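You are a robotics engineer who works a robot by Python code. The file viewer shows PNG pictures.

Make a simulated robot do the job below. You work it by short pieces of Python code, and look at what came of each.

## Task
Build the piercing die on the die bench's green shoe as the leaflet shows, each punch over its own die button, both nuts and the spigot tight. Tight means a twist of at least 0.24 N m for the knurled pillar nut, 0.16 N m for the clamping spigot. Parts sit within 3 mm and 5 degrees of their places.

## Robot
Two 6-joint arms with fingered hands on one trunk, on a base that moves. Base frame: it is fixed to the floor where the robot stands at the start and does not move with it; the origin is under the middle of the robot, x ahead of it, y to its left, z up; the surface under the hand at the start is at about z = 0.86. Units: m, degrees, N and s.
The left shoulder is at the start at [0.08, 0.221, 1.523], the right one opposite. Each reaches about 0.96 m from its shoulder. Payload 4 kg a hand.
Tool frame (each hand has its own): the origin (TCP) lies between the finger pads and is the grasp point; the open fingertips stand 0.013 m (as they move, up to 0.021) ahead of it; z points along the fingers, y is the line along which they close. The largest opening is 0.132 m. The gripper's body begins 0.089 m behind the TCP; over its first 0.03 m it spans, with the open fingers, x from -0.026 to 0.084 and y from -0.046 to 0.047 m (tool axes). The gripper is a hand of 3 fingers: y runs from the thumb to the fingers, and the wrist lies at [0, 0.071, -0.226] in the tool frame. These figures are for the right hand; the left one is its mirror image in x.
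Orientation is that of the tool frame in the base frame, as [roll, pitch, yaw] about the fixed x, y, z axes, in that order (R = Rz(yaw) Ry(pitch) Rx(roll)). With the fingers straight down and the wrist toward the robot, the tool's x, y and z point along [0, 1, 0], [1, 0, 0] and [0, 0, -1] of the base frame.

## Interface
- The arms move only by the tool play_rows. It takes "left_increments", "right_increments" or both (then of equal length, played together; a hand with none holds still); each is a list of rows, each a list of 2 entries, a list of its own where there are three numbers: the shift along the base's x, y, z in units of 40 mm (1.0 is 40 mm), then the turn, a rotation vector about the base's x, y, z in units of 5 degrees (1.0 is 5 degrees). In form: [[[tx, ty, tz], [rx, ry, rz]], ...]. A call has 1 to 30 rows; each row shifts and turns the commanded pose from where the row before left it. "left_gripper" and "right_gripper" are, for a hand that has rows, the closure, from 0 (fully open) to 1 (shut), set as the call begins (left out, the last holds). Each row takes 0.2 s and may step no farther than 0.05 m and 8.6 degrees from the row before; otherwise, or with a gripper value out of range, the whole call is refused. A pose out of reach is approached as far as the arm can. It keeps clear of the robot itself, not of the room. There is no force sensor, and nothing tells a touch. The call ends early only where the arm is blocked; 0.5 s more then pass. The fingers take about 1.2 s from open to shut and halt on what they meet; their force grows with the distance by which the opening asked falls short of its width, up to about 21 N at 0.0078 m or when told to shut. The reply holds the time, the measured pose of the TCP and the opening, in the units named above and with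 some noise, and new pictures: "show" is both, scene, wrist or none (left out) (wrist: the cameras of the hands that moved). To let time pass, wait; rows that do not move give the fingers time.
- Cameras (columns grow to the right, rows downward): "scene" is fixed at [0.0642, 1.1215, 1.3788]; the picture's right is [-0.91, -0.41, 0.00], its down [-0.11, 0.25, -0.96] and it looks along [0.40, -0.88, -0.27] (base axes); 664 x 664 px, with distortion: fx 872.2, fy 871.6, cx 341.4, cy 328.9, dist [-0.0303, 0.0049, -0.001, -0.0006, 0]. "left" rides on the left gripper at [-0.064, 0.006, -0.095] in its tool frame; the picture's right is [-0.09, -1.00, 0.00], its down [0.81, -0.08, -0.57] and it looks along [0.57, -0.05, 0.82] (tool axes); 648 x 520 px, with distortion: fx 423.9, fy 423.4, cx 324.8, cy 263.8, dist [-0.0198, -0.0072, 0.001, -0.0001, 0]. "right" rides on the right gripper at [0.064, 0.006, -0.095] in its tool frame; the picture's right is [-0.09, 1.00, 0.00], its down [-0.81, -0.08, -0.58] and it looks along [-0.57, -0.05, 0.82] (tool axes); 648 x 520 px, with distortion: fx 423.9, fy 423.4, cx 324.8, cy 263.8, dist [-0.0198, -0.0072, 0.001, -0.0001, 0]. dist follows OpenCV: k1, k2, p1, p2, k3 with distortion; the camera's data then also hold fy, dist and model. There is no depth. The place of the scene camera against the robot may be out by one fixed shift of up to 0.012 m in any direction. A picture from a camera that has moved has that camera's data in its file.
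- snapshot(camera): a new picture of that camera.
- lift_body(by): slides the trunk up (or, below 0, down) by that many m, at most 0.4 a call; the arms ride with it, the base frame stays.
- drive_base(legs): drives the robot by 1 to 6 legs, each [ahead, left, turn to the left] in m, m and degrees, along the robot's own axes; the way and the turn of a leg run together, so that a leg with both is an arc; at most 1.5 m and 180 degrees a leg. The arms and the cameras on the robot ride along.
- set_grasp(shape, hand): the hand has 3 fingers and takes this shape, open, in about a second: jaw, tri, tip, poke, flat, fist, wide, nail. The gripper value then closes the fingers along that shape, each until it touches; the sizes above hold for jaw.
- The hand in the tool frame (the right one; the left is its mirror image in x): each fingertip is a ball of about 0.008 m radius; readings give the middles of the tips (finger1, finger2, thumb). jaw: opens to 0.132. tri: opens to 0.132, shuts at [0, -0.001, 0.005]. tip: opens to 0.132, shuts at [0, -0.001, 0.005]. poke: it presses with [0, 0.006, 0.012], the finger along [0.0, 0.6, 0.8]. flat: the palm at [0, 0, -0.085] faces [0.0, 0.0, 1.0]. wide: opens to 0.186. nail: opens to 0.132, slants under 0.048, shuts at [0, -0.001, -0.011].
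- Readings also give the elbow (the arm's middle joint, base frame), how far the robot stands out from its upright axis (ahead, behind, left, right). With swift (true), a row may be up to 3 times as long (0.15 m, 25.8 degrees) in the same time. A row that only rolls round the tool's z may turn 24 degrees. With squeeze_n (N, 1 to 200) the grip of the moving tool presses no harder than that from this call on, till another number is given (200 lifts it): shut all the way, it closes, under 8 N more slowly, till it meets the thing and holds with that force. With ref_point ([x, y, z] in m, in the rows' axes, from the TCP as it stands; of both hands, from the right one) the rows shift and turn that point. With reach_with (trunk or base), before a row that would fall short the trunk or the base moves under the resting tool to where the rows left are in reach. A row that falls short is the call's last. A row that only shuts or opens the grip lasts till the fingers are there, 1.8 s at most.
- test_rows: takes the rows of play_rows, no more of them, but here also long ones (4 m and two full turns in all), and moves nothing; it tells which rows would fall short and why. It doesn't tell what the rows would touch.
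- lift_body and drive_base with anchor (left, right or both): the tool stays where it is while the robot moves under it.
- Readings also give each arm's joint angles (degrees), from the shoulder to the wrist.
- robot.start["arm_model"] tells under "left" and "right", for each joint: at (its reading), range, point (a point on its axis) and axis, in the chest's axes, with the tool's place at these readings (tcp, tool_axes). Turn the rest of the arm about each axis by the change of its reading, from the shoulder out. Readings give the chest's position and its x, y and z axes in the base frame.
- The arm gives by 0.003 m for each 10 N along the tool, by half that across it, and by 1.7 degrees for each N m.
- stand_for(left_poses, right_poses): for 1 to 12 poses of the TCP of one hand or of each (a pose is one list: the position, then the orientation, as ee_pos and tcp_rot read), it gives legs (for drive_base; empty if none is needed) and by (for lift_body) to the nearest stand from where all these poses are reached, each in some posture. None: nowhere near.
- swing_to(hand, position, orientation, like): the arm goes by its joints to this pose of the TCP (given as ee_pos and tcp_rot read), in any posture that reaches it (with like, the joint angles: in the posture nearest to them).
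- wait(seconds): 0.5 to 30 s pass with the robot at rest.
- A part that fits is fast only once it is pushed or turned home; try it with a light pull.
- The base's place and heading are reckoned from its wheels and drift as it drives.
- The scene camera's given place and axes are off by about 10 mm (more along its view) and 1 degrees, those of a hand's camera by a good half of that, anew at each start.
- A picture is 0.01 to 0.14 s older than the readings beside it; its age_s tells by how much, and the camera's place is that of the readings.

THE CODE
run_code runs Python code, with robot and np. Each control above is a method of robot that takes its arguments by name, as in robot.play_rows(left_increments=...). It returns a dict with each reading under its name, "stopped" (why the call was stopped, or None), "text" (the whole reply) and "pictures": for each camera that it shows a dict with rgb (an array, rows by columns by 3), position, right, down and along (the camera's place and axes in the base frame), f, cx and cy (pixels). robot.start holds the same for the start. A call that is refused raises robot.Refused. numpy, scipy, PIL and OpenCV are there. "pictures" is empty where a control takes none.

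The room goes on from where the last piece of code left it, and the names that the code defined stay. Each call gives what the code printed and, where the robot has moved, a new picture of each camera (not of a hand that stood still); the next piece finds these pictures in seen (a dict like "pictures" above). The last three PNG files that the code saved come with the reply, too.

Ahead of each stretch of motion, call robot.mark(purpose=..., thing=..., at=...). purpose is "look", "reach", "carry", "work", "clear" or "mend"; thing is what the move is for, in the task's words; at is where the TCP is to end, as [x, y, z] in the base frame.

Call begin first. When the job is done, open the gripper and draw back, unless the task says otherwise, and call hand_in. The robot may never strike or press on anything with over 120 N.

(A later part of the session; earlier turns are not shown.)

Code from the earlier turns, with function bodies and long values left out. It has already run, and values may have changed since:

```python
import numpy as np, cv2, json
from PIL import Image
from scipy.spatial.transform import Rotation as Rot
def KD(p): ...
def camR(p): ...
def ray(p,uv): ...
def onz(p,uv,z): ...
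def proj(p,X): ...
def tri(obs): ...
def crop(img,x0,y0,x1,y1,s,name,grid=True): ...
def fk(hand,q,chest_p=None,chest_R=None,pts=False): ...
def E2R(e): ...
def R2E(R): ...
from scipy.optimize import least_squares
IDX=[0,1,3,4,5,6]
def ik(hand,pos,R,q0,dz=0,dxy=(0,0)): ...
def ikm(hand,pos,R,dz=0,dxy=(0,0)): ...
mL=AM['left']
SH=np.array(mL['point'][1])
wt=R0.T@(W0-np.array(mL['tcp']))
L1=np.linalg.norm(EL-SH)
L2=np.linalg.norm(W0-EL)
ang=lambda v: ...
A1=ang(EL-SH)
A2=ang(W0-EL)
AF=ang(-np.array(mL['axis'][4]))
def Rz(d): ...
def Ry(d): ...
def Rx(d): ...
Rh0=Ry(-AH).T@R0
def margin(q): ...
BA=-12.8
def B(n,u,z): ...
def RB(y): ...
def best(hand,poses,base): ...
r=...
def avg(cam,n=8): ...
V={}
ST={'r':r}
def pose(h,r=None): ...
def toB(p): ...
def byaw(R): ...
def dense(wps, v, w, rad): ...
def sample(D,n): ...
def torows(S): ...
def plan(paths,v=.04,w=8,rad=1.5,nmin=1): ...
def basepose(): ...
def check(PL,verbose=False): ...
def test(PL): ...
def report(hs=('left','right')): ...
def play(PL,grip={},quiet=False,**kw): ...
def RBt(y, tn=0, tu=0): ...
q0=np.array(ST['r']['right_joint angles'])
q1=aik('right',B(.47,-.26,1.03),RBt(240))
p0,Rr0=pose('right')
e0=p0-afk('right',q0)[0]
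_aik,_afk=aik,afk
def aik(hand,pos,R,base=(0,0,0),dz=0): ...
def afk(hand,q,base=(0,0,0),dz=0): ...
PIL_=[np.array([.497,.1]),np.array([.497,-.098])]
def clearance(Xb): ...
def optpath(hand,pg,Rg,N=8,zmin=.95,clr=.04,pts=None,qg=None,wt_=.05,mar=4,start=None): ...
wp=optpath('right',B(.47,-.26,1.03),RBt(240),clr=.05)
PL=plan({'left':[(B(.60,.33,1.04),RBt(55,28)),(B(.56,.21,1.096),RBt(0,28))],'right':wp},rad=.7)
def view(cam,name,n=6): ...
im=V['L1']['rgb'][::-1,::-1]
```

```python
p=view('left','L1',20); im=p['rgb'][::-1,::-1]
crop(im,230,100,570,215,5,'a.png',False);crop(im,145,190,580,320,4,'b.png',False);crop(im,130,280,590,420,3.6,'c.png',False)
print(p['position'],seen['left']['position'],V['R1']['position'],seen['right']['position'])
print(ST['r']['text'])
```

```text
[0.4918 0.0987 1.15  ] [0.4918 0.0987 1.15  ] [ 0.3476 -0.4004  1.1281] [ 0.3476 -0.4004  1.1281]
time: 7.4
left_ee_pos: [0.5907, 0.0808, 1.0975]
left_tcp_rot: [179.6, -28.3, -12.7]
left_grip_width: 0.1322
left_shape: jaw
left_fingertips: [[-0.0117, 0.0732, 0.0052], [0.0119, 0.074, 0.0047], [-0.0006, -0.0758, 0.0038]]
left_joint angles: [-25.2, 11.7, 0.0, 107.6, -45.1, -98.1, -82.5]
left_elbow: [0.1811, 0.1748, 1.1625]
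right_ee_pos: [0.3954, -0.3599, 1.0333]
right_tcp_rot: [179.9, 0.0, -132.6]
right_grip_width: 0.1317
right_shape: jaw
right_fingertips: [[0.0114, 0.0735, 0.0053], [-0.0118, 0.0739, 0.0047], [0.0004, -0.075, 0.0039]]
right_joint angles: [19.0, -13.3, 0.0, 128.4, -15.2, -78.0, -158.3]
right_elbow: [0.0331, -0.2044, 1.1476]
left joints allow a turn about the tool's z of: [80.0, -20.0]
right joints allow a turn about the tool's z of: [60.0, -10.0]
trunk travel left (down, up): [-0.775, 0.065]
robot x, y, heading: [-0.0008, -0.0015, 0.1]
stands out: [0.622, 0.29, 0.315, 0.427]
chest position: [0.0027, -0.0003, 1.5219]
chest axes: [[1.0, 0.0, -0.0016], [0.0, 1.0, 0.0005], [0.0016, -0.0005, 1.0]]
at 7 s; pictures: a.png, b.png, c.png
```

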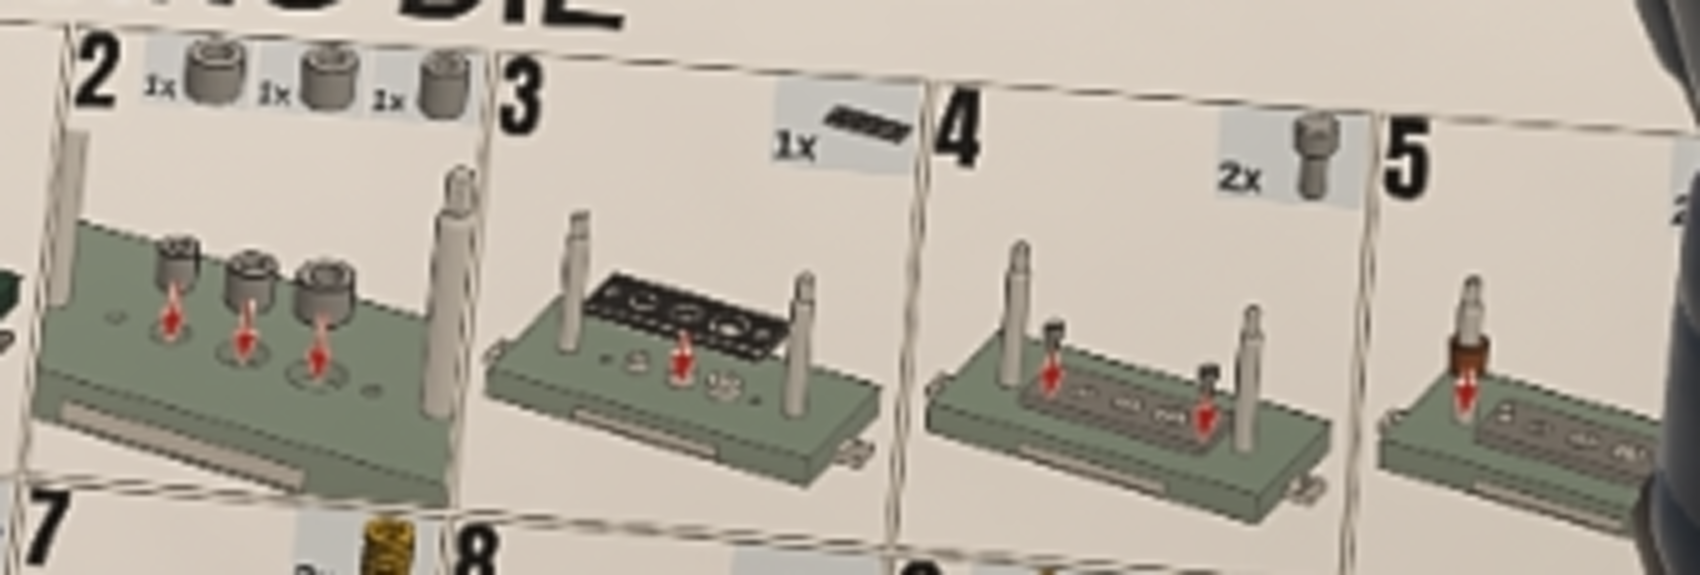

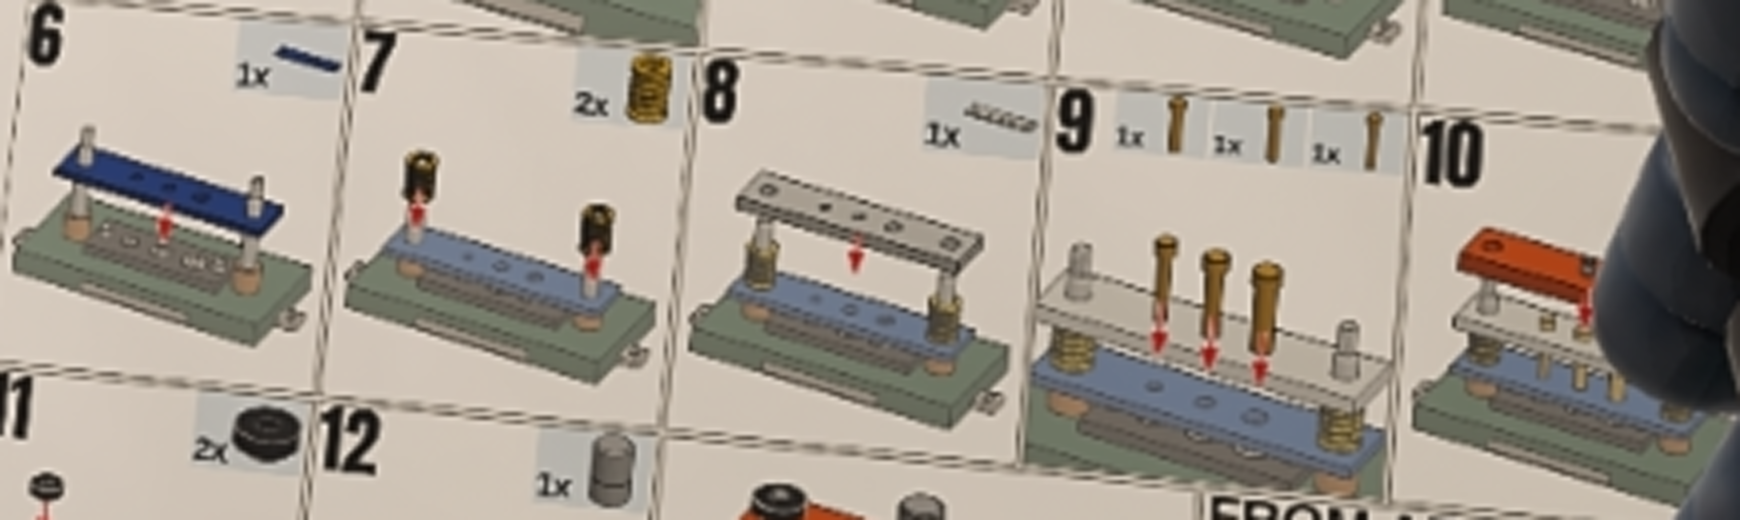

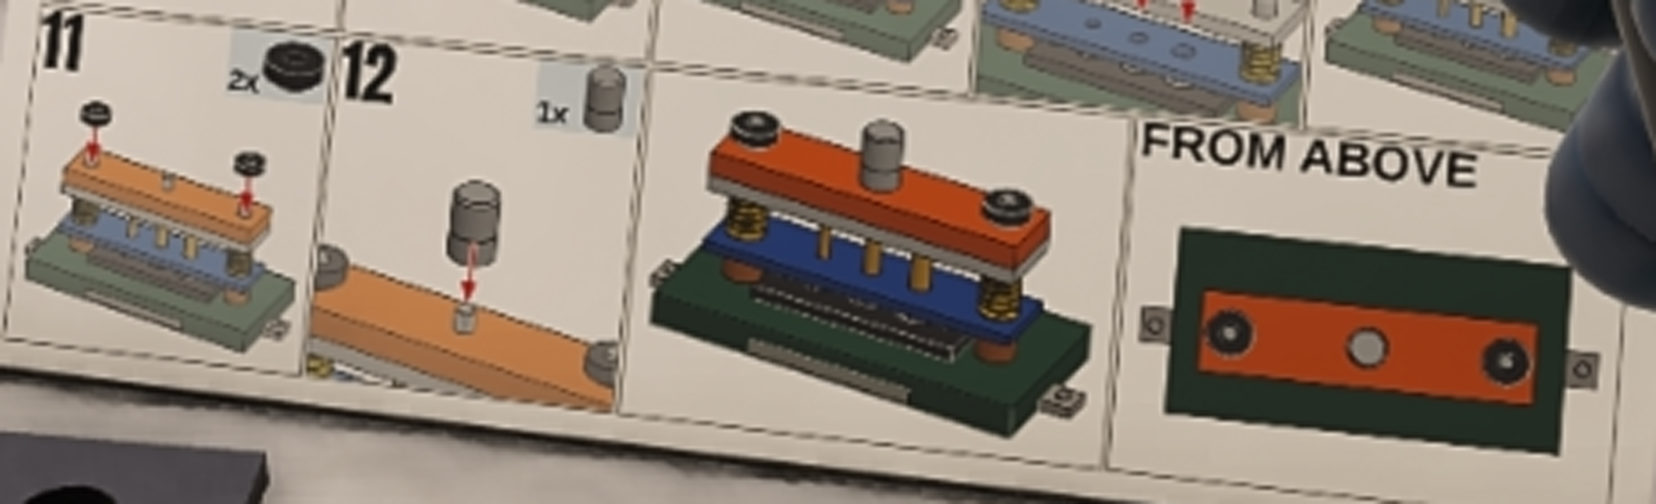

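```python
crop(V['S1']['rgb'],150,425,380,550,6.5,'a.png')
crop(V['S1']['rgb'],230,100,430,330,5,'b.png')
sc=V['S1']
print('pillarR top',toB(tri([(sc,(451.5,316.3)),(V['R1'],(485,460))])[0]),tri([(sc,(451.5,316.3)),(V['R1'],(485,460))])[1])
for k,a,b in(('big',(431,396.7),(472,352)),('mid',(418.7,403),(486,377)),('small',(406,410),(501,399)),('dowL',(396,415),(511.5,414))):
    X,e=tri([(sc,a),(V['R1'],b)]);print(k,toB(X),e)
for k,a,b in(('aluR',(235,239.5),(292.5,381)),('alubig',(228,140),(332.3,412)),('alumid',(223.5,63),(354,429)),('spig',(405,292),(206,440))):
    X,e=tri([(V['R0'],a),(V['R1'],b)]);print(k,toB(X),e)
```

```text
pillarR top [ 0.4872 -0.083   1.0073] [array([3. , 3.1]), array([-5.1, 12.4])]
big [ 0.4848 -0.0263  0.8871] [array([4.2, 2.8]), array([-5. ,  8.4])]
mid [0.4866 0.0094 0.8872] [array([3.7, 2.7]), array([-4. ,  7.1])]
small [0.4869 0.0464 0.887 ] [array([3.5, 2.7]), array([-3.5,  6.4])]
dowL [0.4871 0.0738 0.8872] [array([3.5, 2.8]), array([-3.3,  6.3])]
aluR [ 0.6343 -0.0785  0.8739] [array([-6.6, -5.2]), array([-5.1,  1. ])]
alubig [ 0.63   -0.0207  0.8742] [array([-8.2, -6.2]), array([-4.9,  0.3])]
alumid [0.6277 0.0146 0.8741] [array([-9.3, -7.4]), array([-4.8, -0.1])]
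spig [ 0.7307 -0.0817  0.9016] [array([-5.3, -5.5]), array([-4. ,  2.4])]
at 7 s; pictures: a.png, b.png
```

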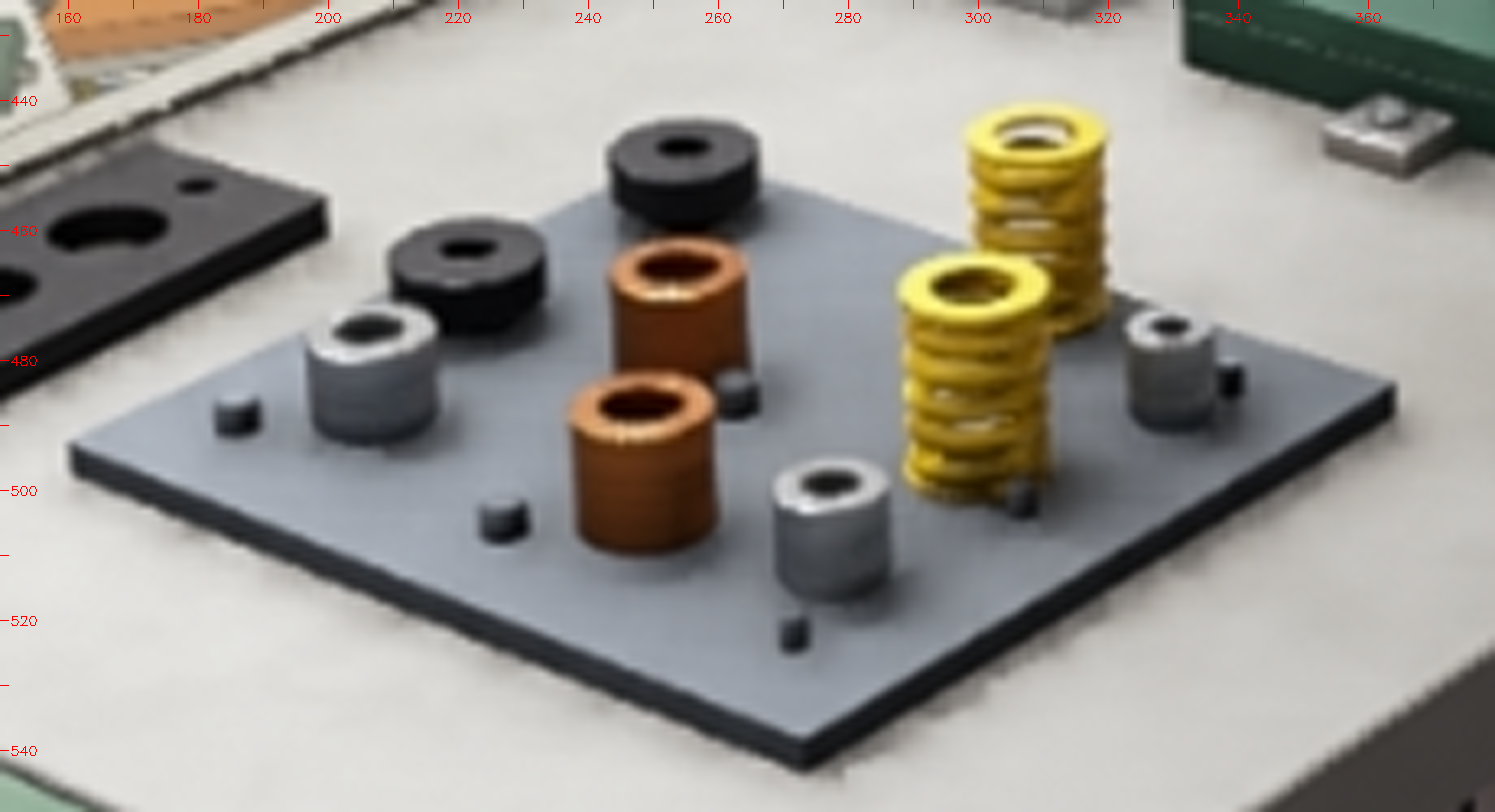

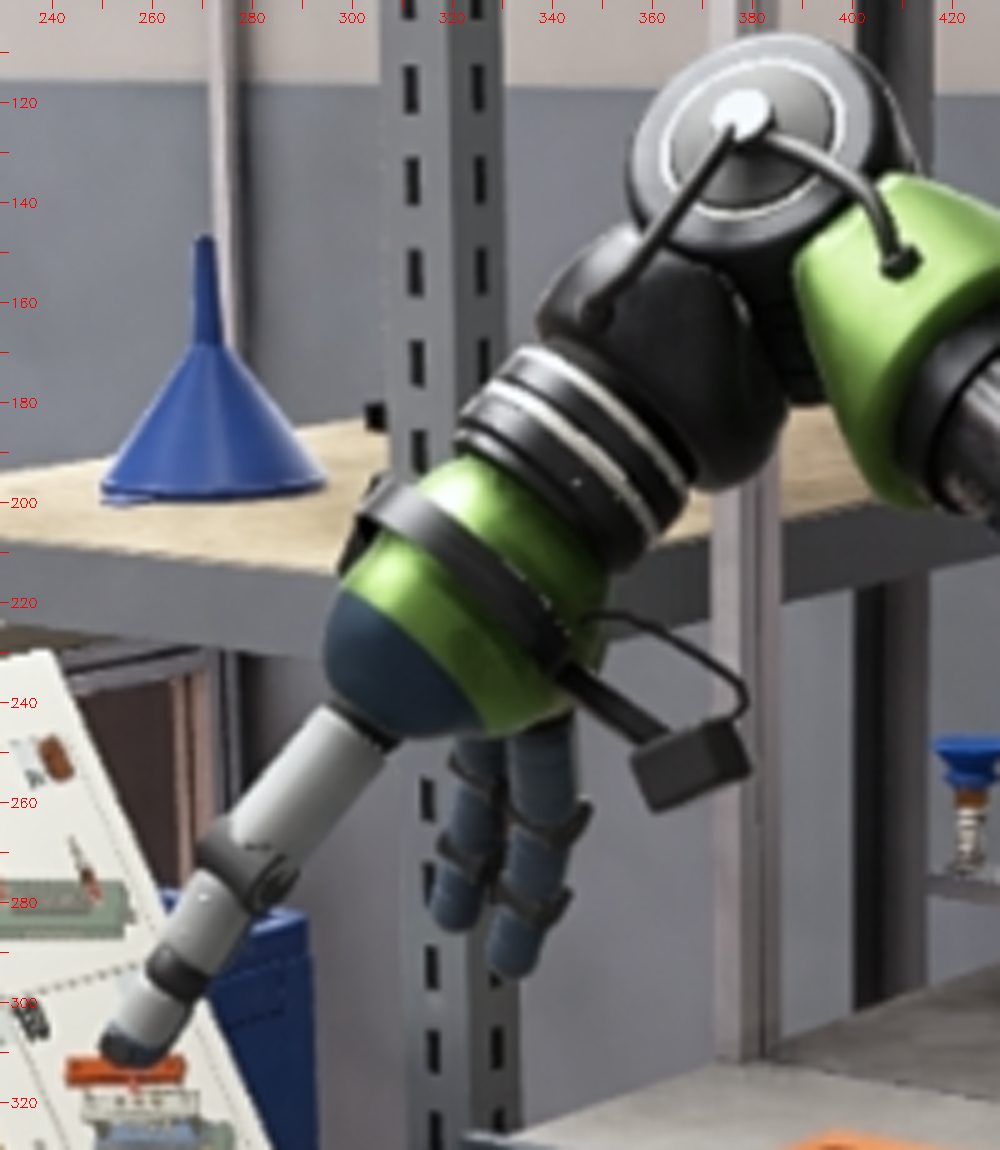

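```python
for k in('L0','L1','R0','R1'):
    p=V[k];tp,tR=p['tcp'];print(k,tR.T@(p['position']-tp),(tR.T@camR(p)).T.ravel())
crop(V['L1']['rgb'],420,30,648,260,6,'a.png')
crop(V['L0']['rgb'],100,0,540,290,3.5,'b.png')
crop(V['R1']['rgb'],180,200,580,500,4,'c.png')
```

```text
L0 [-0.0617  0.0054 -0.0953] [-0.0927 -0.9957  0.0004  0.8132 -0.076  -0.577   0.5745 -0.0532  0.8168]
L1 [-0.0635  0.0049 -0.0938] [-0.0924 -0.9957 -0.0007  0.8157 -0.0753 -0.5736  0.5711 -0.0536  0.8191]
R0 [ 0.0641  0.0053 -0.0954] [-0.0904  0.9959  0.0012 -0.814  -0.0732 -0.5763 -0.5738 -0.0531  0.8172]
R1 [ 0.0622  0.0079 -0.0948] [-0.0921  0.9957  0.0013 -0.8143 -0.0746 -0.5756 -0.5731 -0.0541  0.8177]
at 7 s; pictures: a.png, b.png, c.png
```

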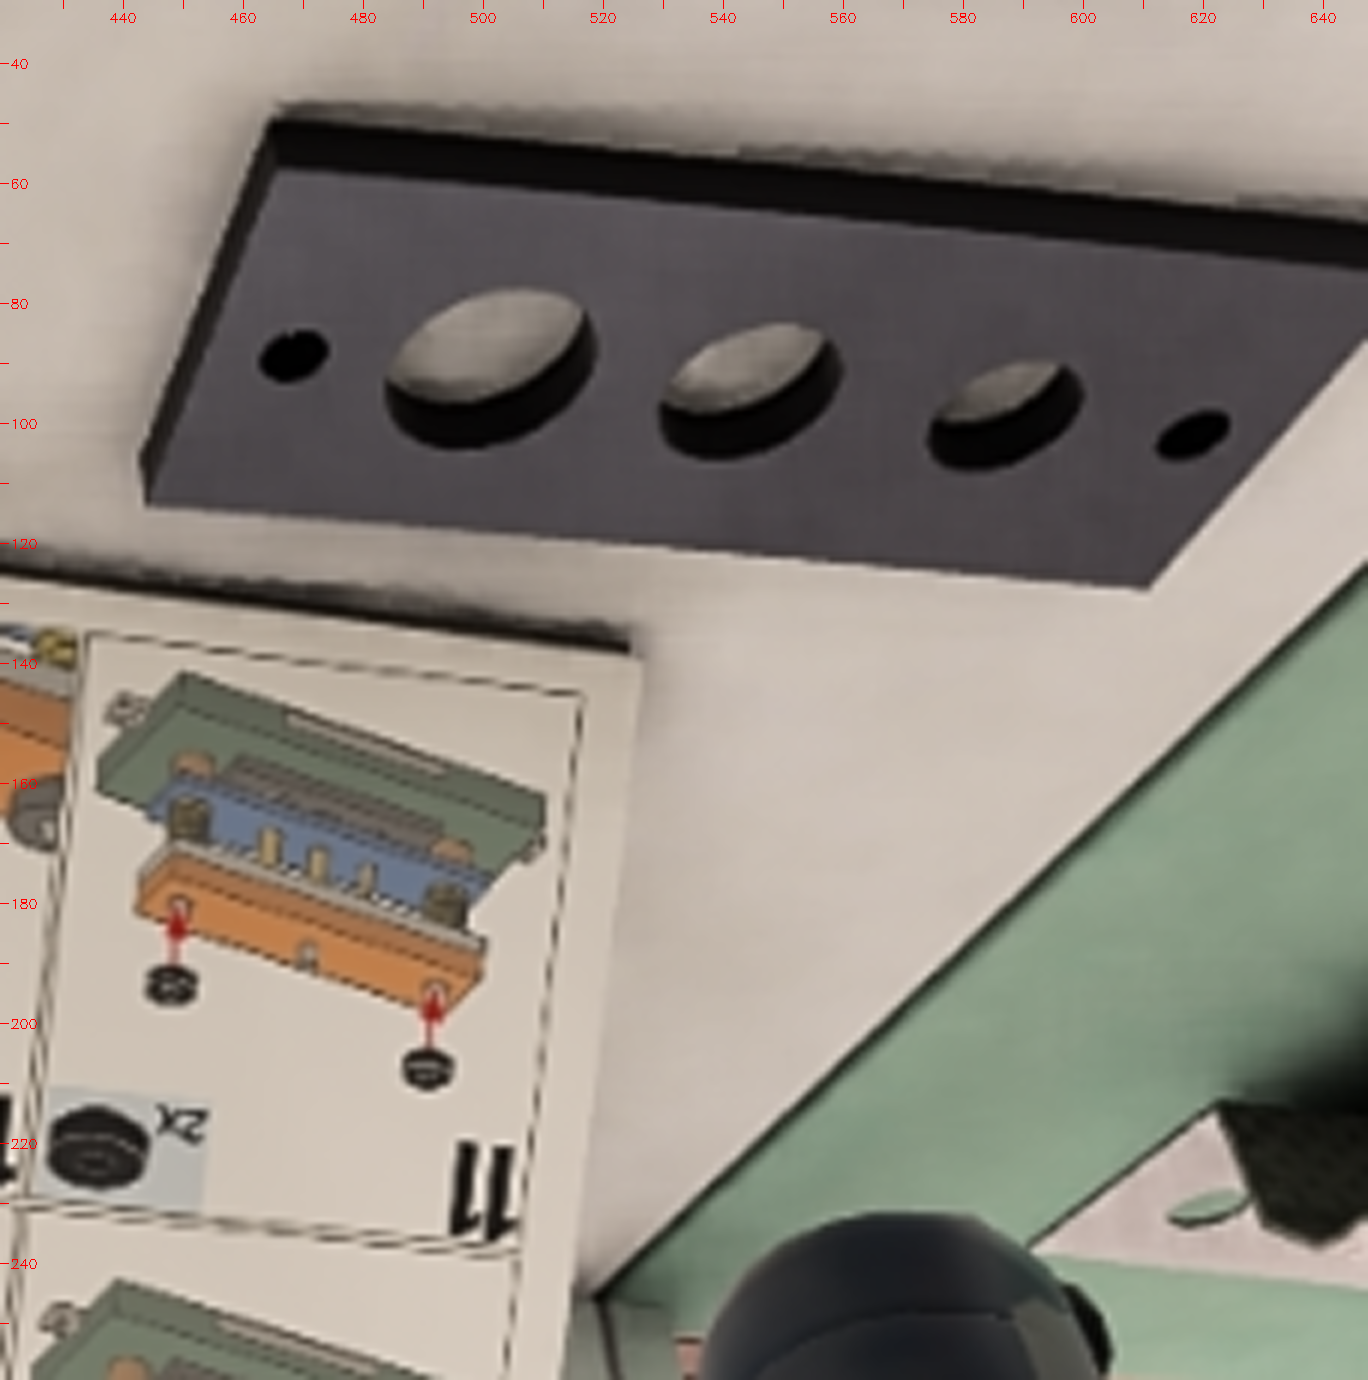

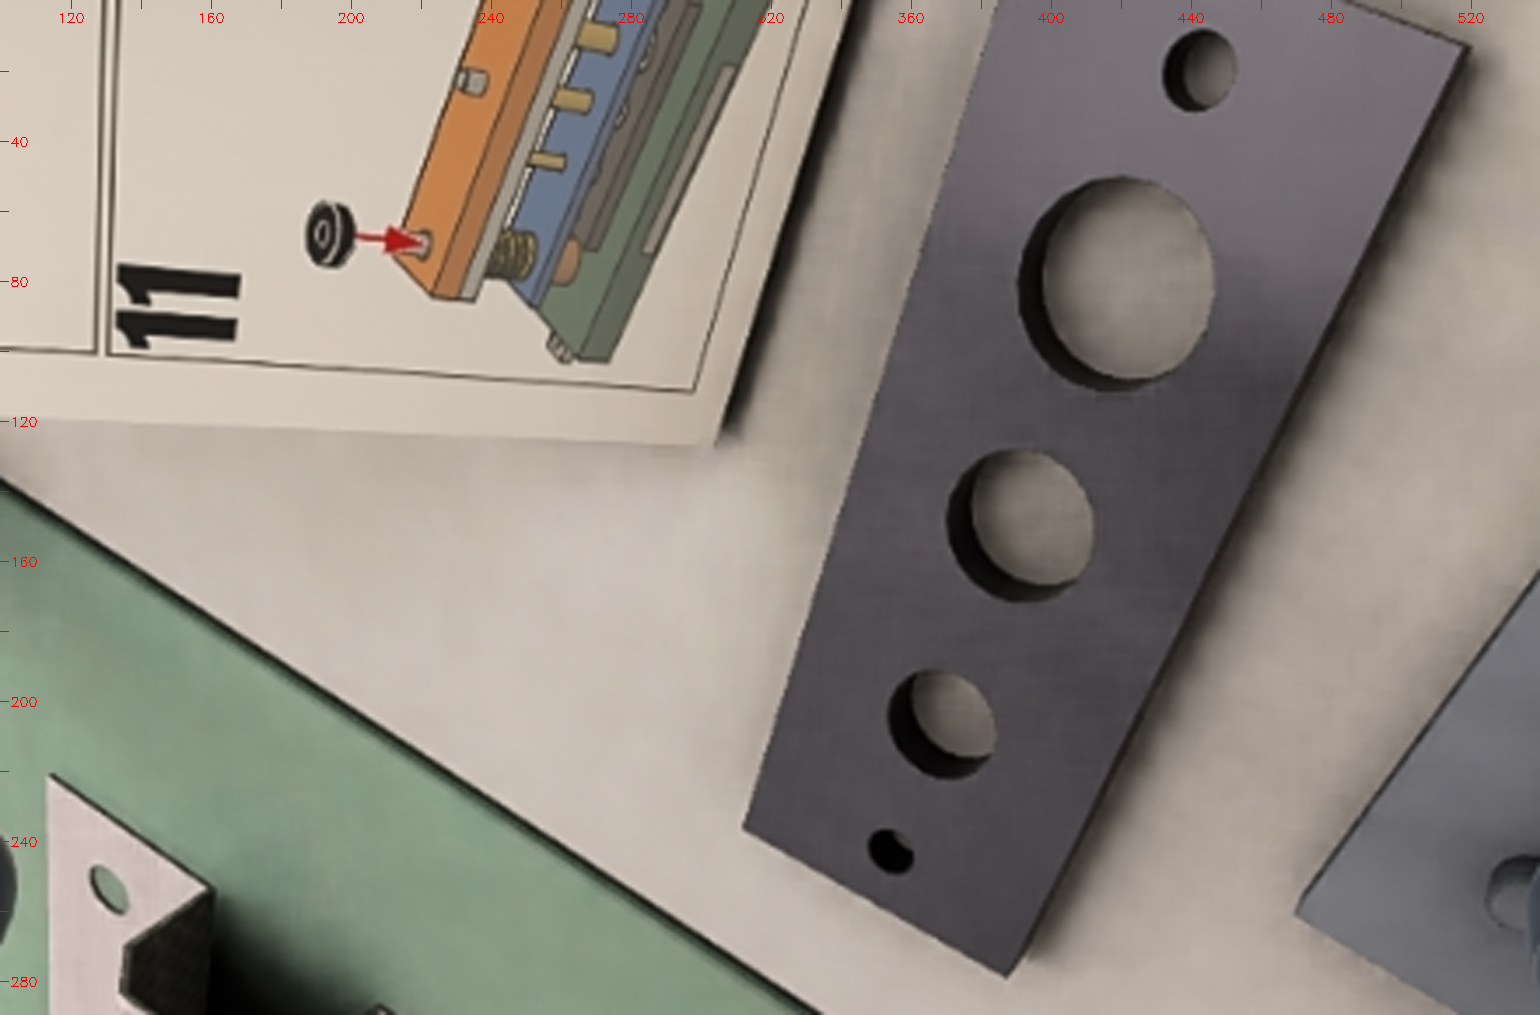

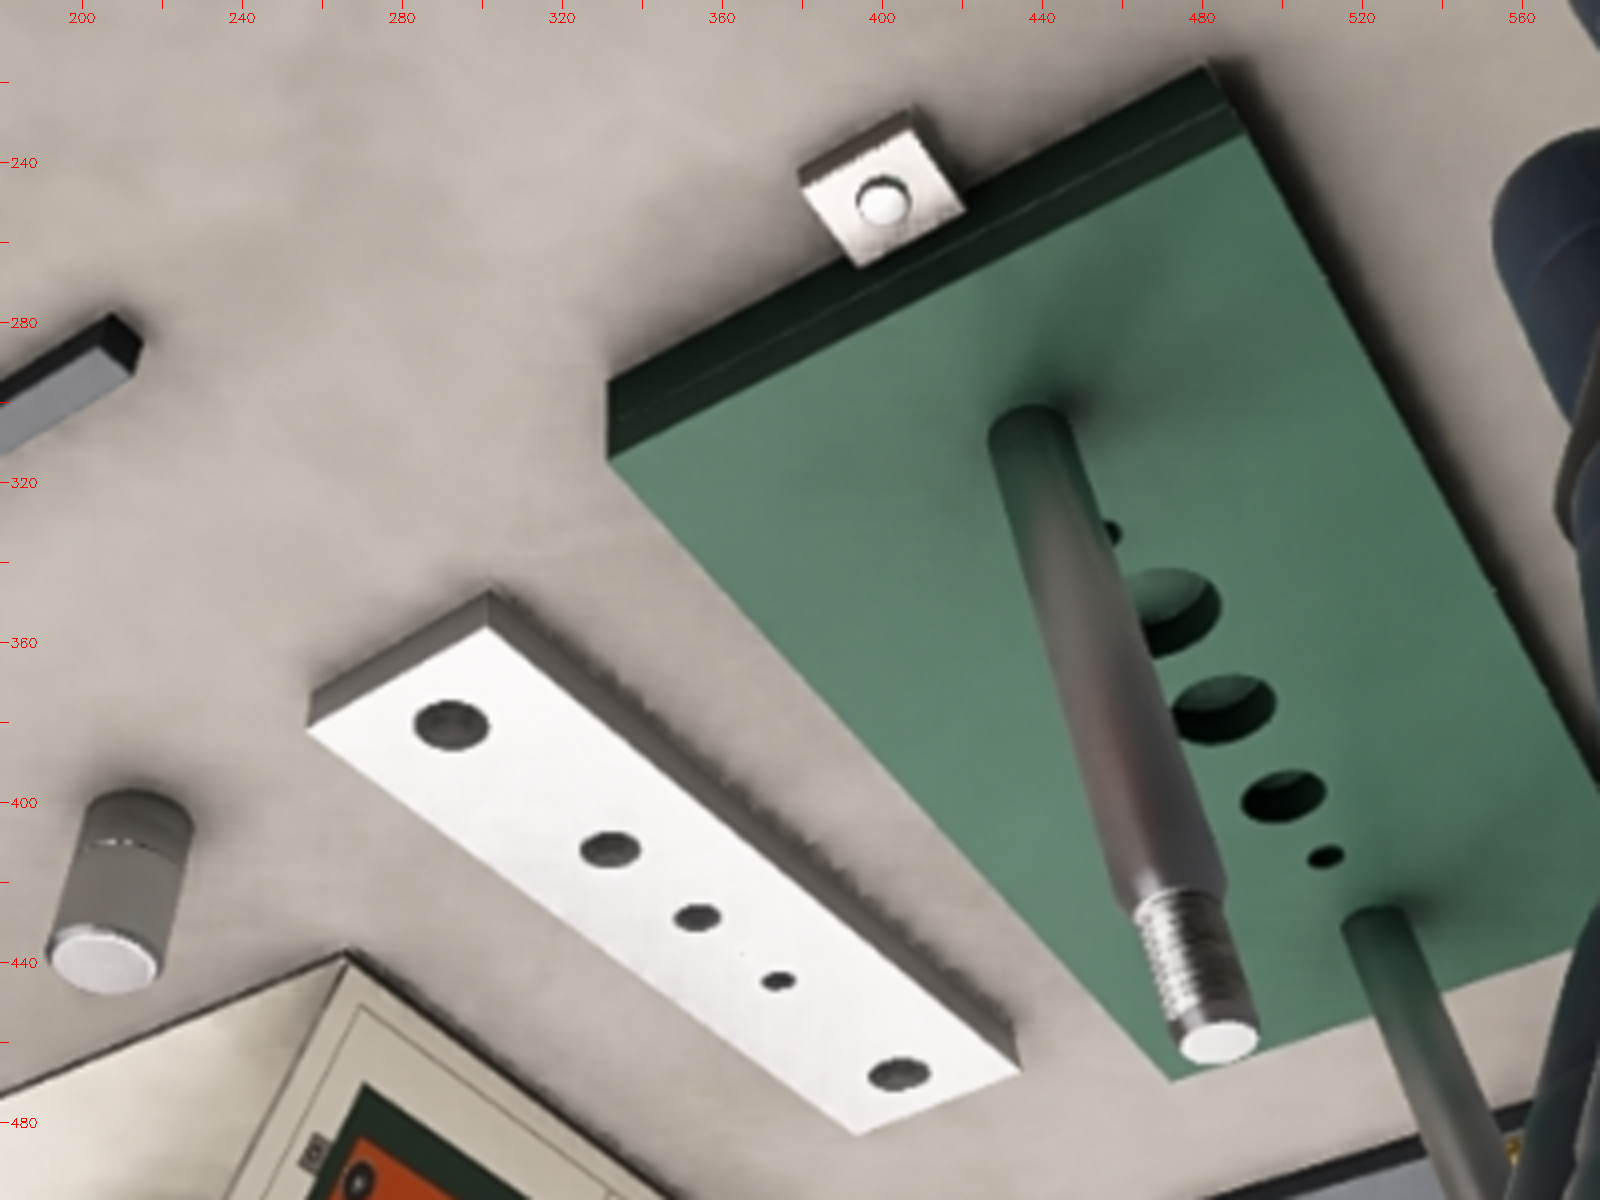

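```python
PO={}  # point observations: name -> {view: uv}
def addp(v,x0,y0,s,d):
    for k,(X,Y) in d.items(): PO.setdefault(k,{})[v]=np.array([x0+X/s-.5,y0+Y/s-.5])
addp('L1',420,30,6,dict(blk_nr=(275,167),blk_fl=(1150,590),blk_dR=(294,356),blk_dL=(1193,435),blk_b=(491,369),blk_m=(751,391),blk_s=(1004,415),lf_bl=(582,694),lf_11=(519,1245),lf_nut=(428,1069),bench_fl=(597,1298),lf_cL=(643,658)))
addp('L0',100,0,3.5,dict(blk_nr=(1468,47),blk_nl=(1007,977),blk_fl=(743,828),blk_dR=(1200,70),blk_b=(1116,284),blk_m=(1021,525),blk_s=(942,724),blk_dL=(891,851),lf_bl=(694,391),lf_11=(107,355),lf_nut=(330,234),lf_cL=(715,445),tray_fl=(1295,913)))
addp('L0',0,0,2,dict(bench_fl=(160,249)))
addp('R0',0,0,2,dict(alu_nr=(383,530),alu_fr=(567,541),alu_R=(470,479),alu_b=(457,281),alu_m=(448,127),spig=(810,586),lf_cR=(817,287),lf_br=(842,261),lf_g=(899,227),or_n=(329,961),or_f=(730,994),or_nl=(280,925),shoe_frb=(230,574)))
addp('R1',180,200,4,dict(alu_nr=(487,627),alu_fr=(306,729),alu_fl=(857,1135),alu_nl=(1021,1070),alu_R=(451,725),alu_b=(610,849),alu_m=(697,917),alu_s=(778,981),alu_L=(899,1074),spig=(104,965),lf_br=(361,1004),lf_g=(364,1082),shoe_fr=(608,459),shoe_nr=(1246,131),shoe_fl=(1171,1081),shoe_frb=(608,381),sh_m=(1223,709),sh_s=(1283,796),sh_dL=(1325,856),pilR=(1219,1043)))
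addp('R1',0,0,2,dict(or_n=(177,177),or_nl=(298,216)))
addp('L1',.5,.5,1,dict(lf_g=(83.9,113.1),lf_br=(71.1,93.9),lf_cR=(59.9,85.1),alu_fl=(215.5,29.5)))
addp('S1',360,300,6,dict(sh_dL=(220,695),sh_s=(279,664),sh_m=(356,622),shoe_fr=(410,441),shoe_nr=(802,530),or_n=(710,274),or_f=(225,183),alu_R=(67,481),pilR=(552,101)))
addp('S1',150,425,6.5,dict(blk_b=(107,228),blk_dR=(197,186),blk_nr=(326,198),tray_fl=(70,443)))
addp('S1',80,290,4,dict(blk_s=(191,756),blk_m=(270,717),blk_dL=(127,786),blk_nl=(160,826),blk_fl=(46,789),alu_L=(908,495),alu_s=(993,451),alu_m=(1042,425),alu_b=(1089,400),alu_fl=(825,499),alu_nl=(938,528),spig=(995,262),shoe_fl=(1008,517),lf_cL=(135,708),lf_cR=(909,385)))
def orth(M): U,_,Vt=np.linalg.svd(M); return U@Vt
NOM={'left':(np.array([-.064,.006,-.095]),orth(np.array([[-.0925,-.9957,0],[.8145,-.0756,-.5753],[.5728,-.0534,.818]]).T)),
     'right':(np.array([.064,.006,-.095]),orth(np.array([[-.0925,.9957,0],[-.8145,-.0756,-.5753],[-.5728,-.0534,.818]]).T))}
def campose(v,cal,mode):
    p=V[v];h=p.get('hand','scene')
    if h=='scene' or mode=='given': o,R=np.array(p['position']),camR(p)
    else: tp,tR=p['tcp'];o=tp+tR@NOM[h][0];R=tR@NOM[h][1]
    d=cal[h]; return o+R@d[:3],R@Rot.from_rotvec(d[3:]).as_matrix()
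def pj(p,o,R,X):
    Xc=(np.atleast_2d(X)-o)@R; x=Xc[:,0]/Xc[:,2];y=Xc[:,1]/Xc[:,2];r2=x*x+y*y;k1,k2,p1,p2,_=p['dist'];g=1+k1*r2+k2*r2*r2
    return np.c_[p['f']*(x*g+2*p1*x*y+p2*(r2+2*x*x))+p['cx'],p['fy']*(y*g+p1*(r2+2*y*y)+2*p2*x*y)+p['cy']]
def BA1(mode):
    names=[k for k in PO if len(PO[k])>1]
    X0=np.array([tri([(V[v],uv) for v,uv in PO[k].items()])[0] for k in names])
    groups=[[i for i,k in enumerate(names) if k.startswith(g) and k!='shoe_frb'] for g in('blk','alu','sh','or')]
    def f(x,det=False):
        cal={h:x[6*i:6*i+6] for i,h in enumerate(('scene','left','right'))};X=x[18:].reshape(-1,3)
        cp={v:campose(v,cal,mode) for v in V};res=[]
        for k,Xk in zip(names,X):
            for v,uv in PO[k].items():
                e=pj(V[v],*cp[v],Xk)[0]-uv;res.append(e/.5)
                if det and np.linalg.norm(e)>1.2: print(k,v,e)
        for g in groups: res.append((X[g,2]-X[g,2].mean())/.0003)
        res+=[cal['scene']/([.012]*3+[.017]*3),cal['left']/([.005]*3+[.009]*3),cal['right']/([.005]*3+[.009]*3)]
        return np.concatenate(res)
    s=least_squares(f,np.r_[np.zeros(18),X0.ravel()],x_scale=.001);f(s.x,True)
    print(mode,s.cost,s.x[:18].reshape(3,6)*np.array([1000]*3+[57.3]*3))
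    return {h:s.x[6*i:6*i+6] for i,h in enumerate(('scene','left','right'))},dict(zip(names,s.x[18:].reshape(-1,3)))
calg,Xg=BA1('given');calt,Xt=BA1('tcp')
for k in Xg: print(k,toB(Xg[k]),toB(Xt[k]))
```

```text
blk_fl S1 [-0.7779 -1.6982]
given 34.5035889356145 [[ 4.5981  1.5039 -2.0797  0.0012  0.3634  1.0011]
 [ 0.5065  0.5655 -6.5504 -0.0699  0.2251  0.0319]
 [ 1.8613 -0.9858 -1.1559  0.2004 -0.9838  0.6429]]
blk_fl S1 [-0.6577 -1.6756]
lf_cR S1 [ 0.8047 -1.1117]
tcp 38.435124950086454 [[ 1.7967  3.1927  2.5003  0.0468  0.4546  1.0204]
 [ 1.2376 -0.8501 -3.4922 -0.1124  0.0196 -0.0055]
 [ 2.9948 -0.3062  1.4311  0.1205 -1.147   0.5887]]
blk_nr [0.6544 0.3148 0.8689] [0.6567 0.3134 0.8675]
blk_fl [0.7055 0.4669 0.8685] [0.7078 0.4645 0.8671]
blk_dR [0.6822 0.3278 0.8689] [0.6843 0.3261 0.8676]
blk_dL [0.6783 0.4538 0.8689] [0.6807 0.4515 0.8675]
blk_b [0.6812 0.3545 0.8688] [0.6834 0.3527 0.8675]
blk_m [0.68   0.3905 0.8688] [0.6823 0.3885 0.8675]
blk_s [0.6789 0.4266 0.8689] [0.6813 0.4244 0.8675]
lf_bl [0.7373 0.3954 0.87  ] [0.7386 0.3928 0.8697]
lf_11 [0.7854 0.3972 0.9411] [0.7826 0.3924 0.943 ]
lf_nut [0.7674 0.3766 0.9218] [0.7668 0.3734 0.9226]
bench_fl [0.9405 0.503  0.8549] [0.9331 0.4944 0.86  ]
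lf_cL [0.7343 0.4048 0.8639] [0.7362 0.4026 0.8628]
blk_nl [0.6498 0.4648 0.8687] [0.6525 0.4623 0.8673]
tray_fl [0.6155 0.4261 0.8668] [0.6184 0.4239 0.8653]
alu_nr [ 0.608  -0.1018  0.871 ] [ 0.6096 -0.1027  0.8702]
alu_fr [ 0.6637 -0.0993  0.8709] [ 0.6651 -0.1002  0.8701]
alu_R [ 0.6346 -0.0806  0.8709] [ 0.6362 -0.0816  0.8702]
alu_b [ 0.6319 -0.0217  0.871 ] [ 0.6336 -0.023   0.8702]
alu_m [0.6303 0.0142 0.871 ] [0.6321 0.0127 0.8702]
spig [ 0.7326 -0.0865  0.8985] [ 0.7336 -0.0875  0.8978]
lf_cR [ 0.724  -0.0154  0.863 ] [ 0.7251 -0.0169  0.8626]
lf_br [ 0.7269 -0.0055  0.8703] [ 0.728  -0.0071  0.8701]
lf_g [0.7345 0.0073 0.8839] [0.7355 0.0057 0.8837]
or_n [ 0.5673 -0.3504  0.8769] [ 0.5684 -0.3507  0.8759]
or_f [ 0.7569 -0.3547  0.8768] [ 0.757  -0.3545  0.8759]
or_nl [ 0.5482 -0.3223  0.8767] [ 0.5494 -0.3227  0.8757]
shoe_frb [ 0.5517 -0.1349  0.8594] [ 0.5533 -0.1357  0.8585]
alu_fl [0.6522 0.13   0.8711] [0.6538 0.1285 0.8703]
alu_nl [0.597  0.127  0.8709] [0.5988 0.1257 0.8701]
alu_s [0.6289 0.0499 0.871 ] [0.6305 0.0488 0.8702]
alu_L [0.626  0.1087 0.8711] [0.6277 0.1074 0.8703]
shoe_fr [ 0.551  -0.1359  0.8844] [ 0.5525 -0.1366  0.8834]
shoe_nr [ 0.4223 -0.1325  0.8843] [ 0.424  -0.1332  0.8833]
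shoe_fl [0.5583 0.1322 0.8846] [0.5601 0.1311 0.8836]
sh_m [0.4853 0.0003 0.8845] [ 0.4871 -0.0006  0.8835]
sh_s [0.4865 0.0362 0.8844] [0.4883 0.0352 0.8834]
sh_dL [0.4872 0.063  0.8844] [0.4891 0.062  0.8834]
pilR [ 0.483  -0.0944  1.0059] [ 0.4845 -0.0951  1.0047]
at 7 s; pictures: none, as the robot has not moved
```

```python
def calv(v,cal=None,mode='given'):
    o,R=campose(v,cal or calg,mode);p=dict(V[v]);p.update(position=o,right=R[:,0],down=R[:,1],along=R[:,2]);return p
sc=calv('S1')
def u65(X,Y): return (150+X/6.5-.5,425+Y/6.5-.5)
parts=dict(big=((372,331),(373,414),134),mid=((831,486),(834,572),118),small=((1170,328),(1171,411),92),spA=((644,407),(646,519),150),spB=((679,269),(682,373),140),
 sprA=((975,289),(976,467),155),sprB=((1037,135),(1039,307),146),nutA=((468,252),(469,290),160),nutB=((685,150),(686,187),152))
for k,(t,b,w) in parts.items():
    X=onz(sc,u65(*b),.866);d=ray(sc,u65(*t))[0];o=sc['position'];s=np.linalg.norm((X-o)[:2])/np.linalg.norm(d[:2]);T=o+s*d
    print(k,toB(T),'dia %.4f'%(w/6.5/872*((T-o)@sc['along'])))
for t in((237,403),(504,507),(794,622),(737,381),(1020,488),(1230,368)): print('peg',toB(onz(sc,u65(*t),.872)))
for t in((70,443),(805,740),(1393,383)): print(toB(onz(sc,u65(*t),.866)))
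```

```text
big [0.5751 0.3801 0.8843] dia 0.0269
mid [0.4556 0.3783 0.8841] dia 0.0223
small [0.4443 0.2874 0.8843] dia 0.0184
spA [0.4992 0.3823 0.8898] dia 0.0288
spB [0.5367 0.3306 0.8892] dia 0.0284
sprA [0.4604 0.3285 0.9043] dia 0.0302
sprB [0.496  0.2643 0.905 ] dia 0.0303
nutA [0.6006 0.3269 0.8747] dia 0.0337
nutB [0.5985 0.261  0.8748] dia 0.0334
peg [0.5927 0.4014 0.872 ]
peg [0.5174 0.4033 0.872 ]
peg [0.4415 0.4059 0.872 ]
peg [0.5169 0.3364 0.872 ]
peg [0.4408 0.3402 0.872 ]
peg [0.4388 0.2749 0.872 ]
[0.6164 0.425  0.866 ]
[0.4187 0.4296 0.866 ]
[0.415  0.2518 0.866 ]
at 7 s; pictures: none, as the robot has not moved
```

```python
def go(hand,wps,purpose=None,thing=None,grip=None,v=.04,w=8,rad=1.5,nmin=1,chk=True,quiet=False,**kw):
    PL=plan({hand:wps},v,w,rad,nmin)
    if chk:
        t=robot.test_rows(**{hand+'_increments':torows(PL[hand])[:30]})['text']
        if 'every row is in reach' not in t:
            print(t);check(PL);raise RuntimeError('not in reach')
    if purpose: robot.mark(purpose=purpose,thing=thing,at=[float(x) for x in wps[-1][0]])
    return play(PL,{} if grip is None else {hand:grip},quiet=quiet,**kw)
def G(w): return float(np.clip(1-w/.132,0,1))
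go('left',[(B(.47,.275,1.01),RBt(-52,5)),(B(.4443,.2874,.945),RBt(-68))],'reach','small die button',grip=G(.032))
print(ST['r']['left_fingertips'])
view('left','L2');crop(V['L2']['rgb'],0,0,648,520,2.4,'a.png')
```

```text
left B [0.445  0.2889 0.9467] byaw 291.90 z [ 0.001   0.0023 -1.    ] w 0.0313 [-8.2, -4.9, 0.0, 105.7, -12.7, -62.4, -160.7]
t 10.2 stopped None base [-0.0008, -0.0015, 0.1] chest z 1.5219
  err mm [0.6613 1.4588 1.7   ] deg [ 0.1146 -0.0828 -0.1001]
[[-0.0124, 0.0244, 0.0051], [0.0117, 0.0241, 0.0053], [-0.0001, -0.025, 0.0039]]
at 10 s; pictures: scene, left, a.png
```

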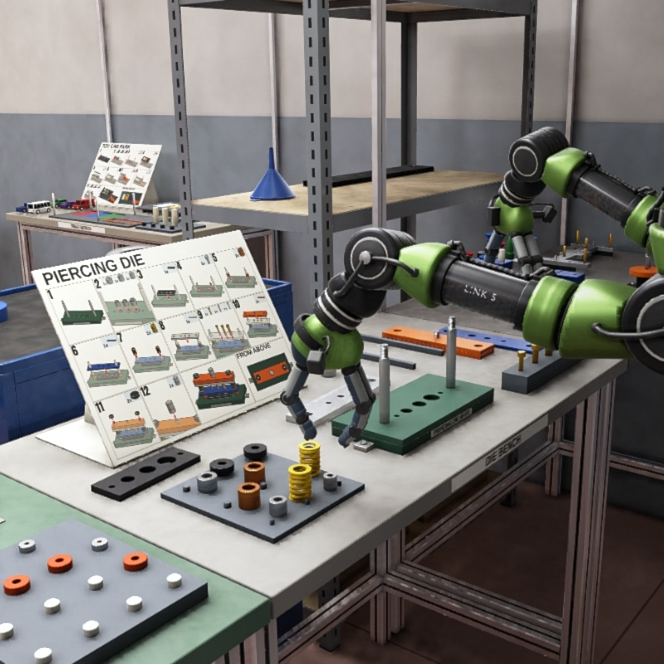

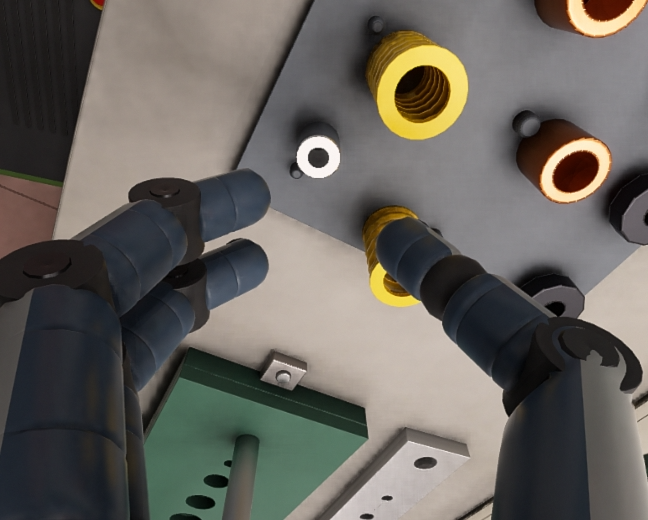

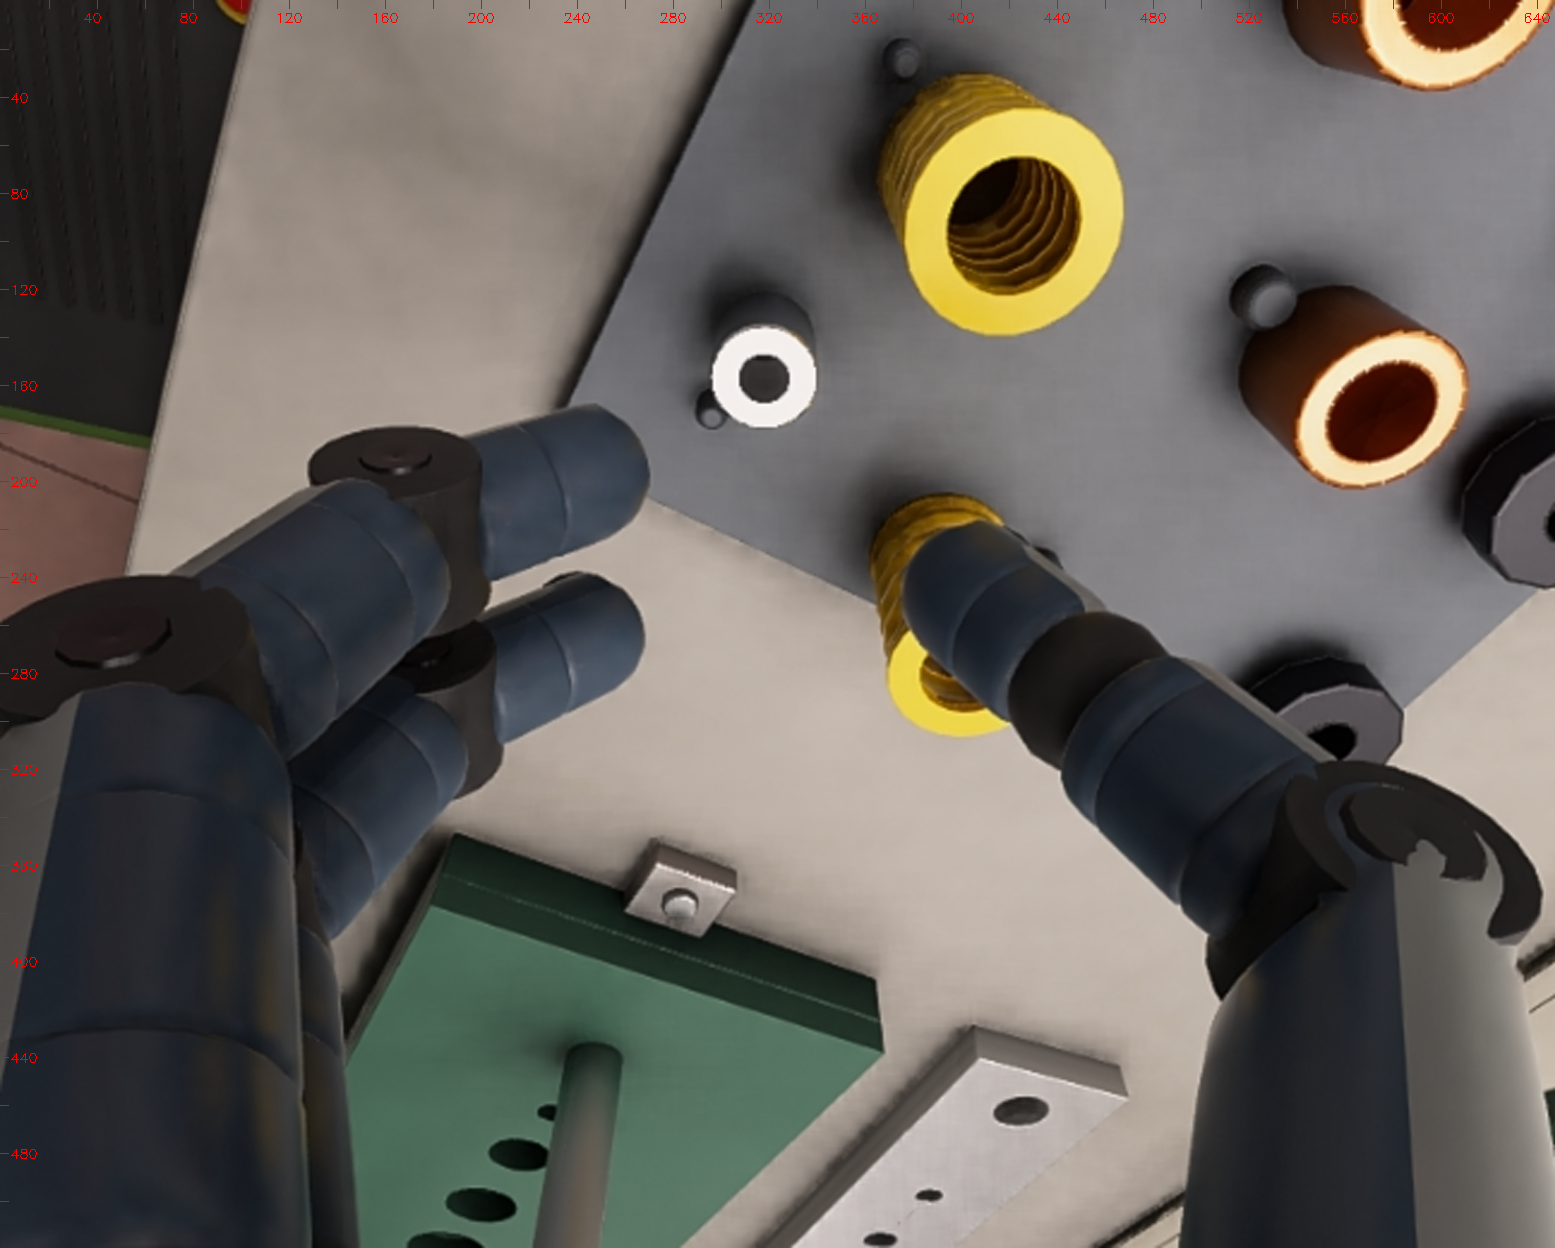

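```python
def circ(c,r,n=60):
    a=np.linspace(0,2*np.pi,n,endpoint=False);return np.array(c)+r*np.c_[np.cos(a),np.sin(a),0*a]
def ballsil(o,c,r,n=40):
    d=c-o;D=np.linalg.norm(d);d=d/D;e1=np.cross(d,[1,0,0.1]);e1/=np.linalg.norm(e1);e2=np.cross(d,e1)
    a=np.linspace(0,2*np.pi,n,endpoint=False);return c-d*r*r/D+r*np.sqrt(1-r*r/D/D)*(np.outer(np.cos(a),e1)+np.outer(np.sin(a),e2))
def overlay(img,curves,box,s,name):
    x0,y0,x1,y1=box;crop(img,x0,y0,x1,y1,s,name);im=np.array(Image.open(name))
    for uv,col in curves:
        for q in (np.atleast_2d(uv)-[x0,y0]+.5)*s:
            if np.all(np.abs(q)<1e4): cv2.circle(im,(int(q[0]),int(q[1])),1,col,-1)
    Image.fromarray(im).save(name)
cs=[]
p=V['L2'];tp,tR=p['tcp']
print(tR.T@(p['position']-tp))
for cal,mode,col in((calg,'given',(255,0,0)),(calt,'tcp',(0,255,0))):
    o,R=campose('L2',cal,mode)
    for t in p['tips']: cs.append((pj(p,o,R,ballsil(o,tp+tR@t,.008)),col))
    cs.append((pj(p,o,R,circ(B(.4443,.2874,.8843),.009)),col))
overlay(p['rgb'],cs,(170,100,470,330),5,'a.png')
crop(view('scene','S2')['rgb'],260,260,410,500,5.5,'b.png')
crop(p['rgb'],150,320,490,520,4.5,'c.png')
```

```text
[-0.0637  0.0061 -0.0946]
at 10 s; pictures: a.png, b.png, c.png
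```

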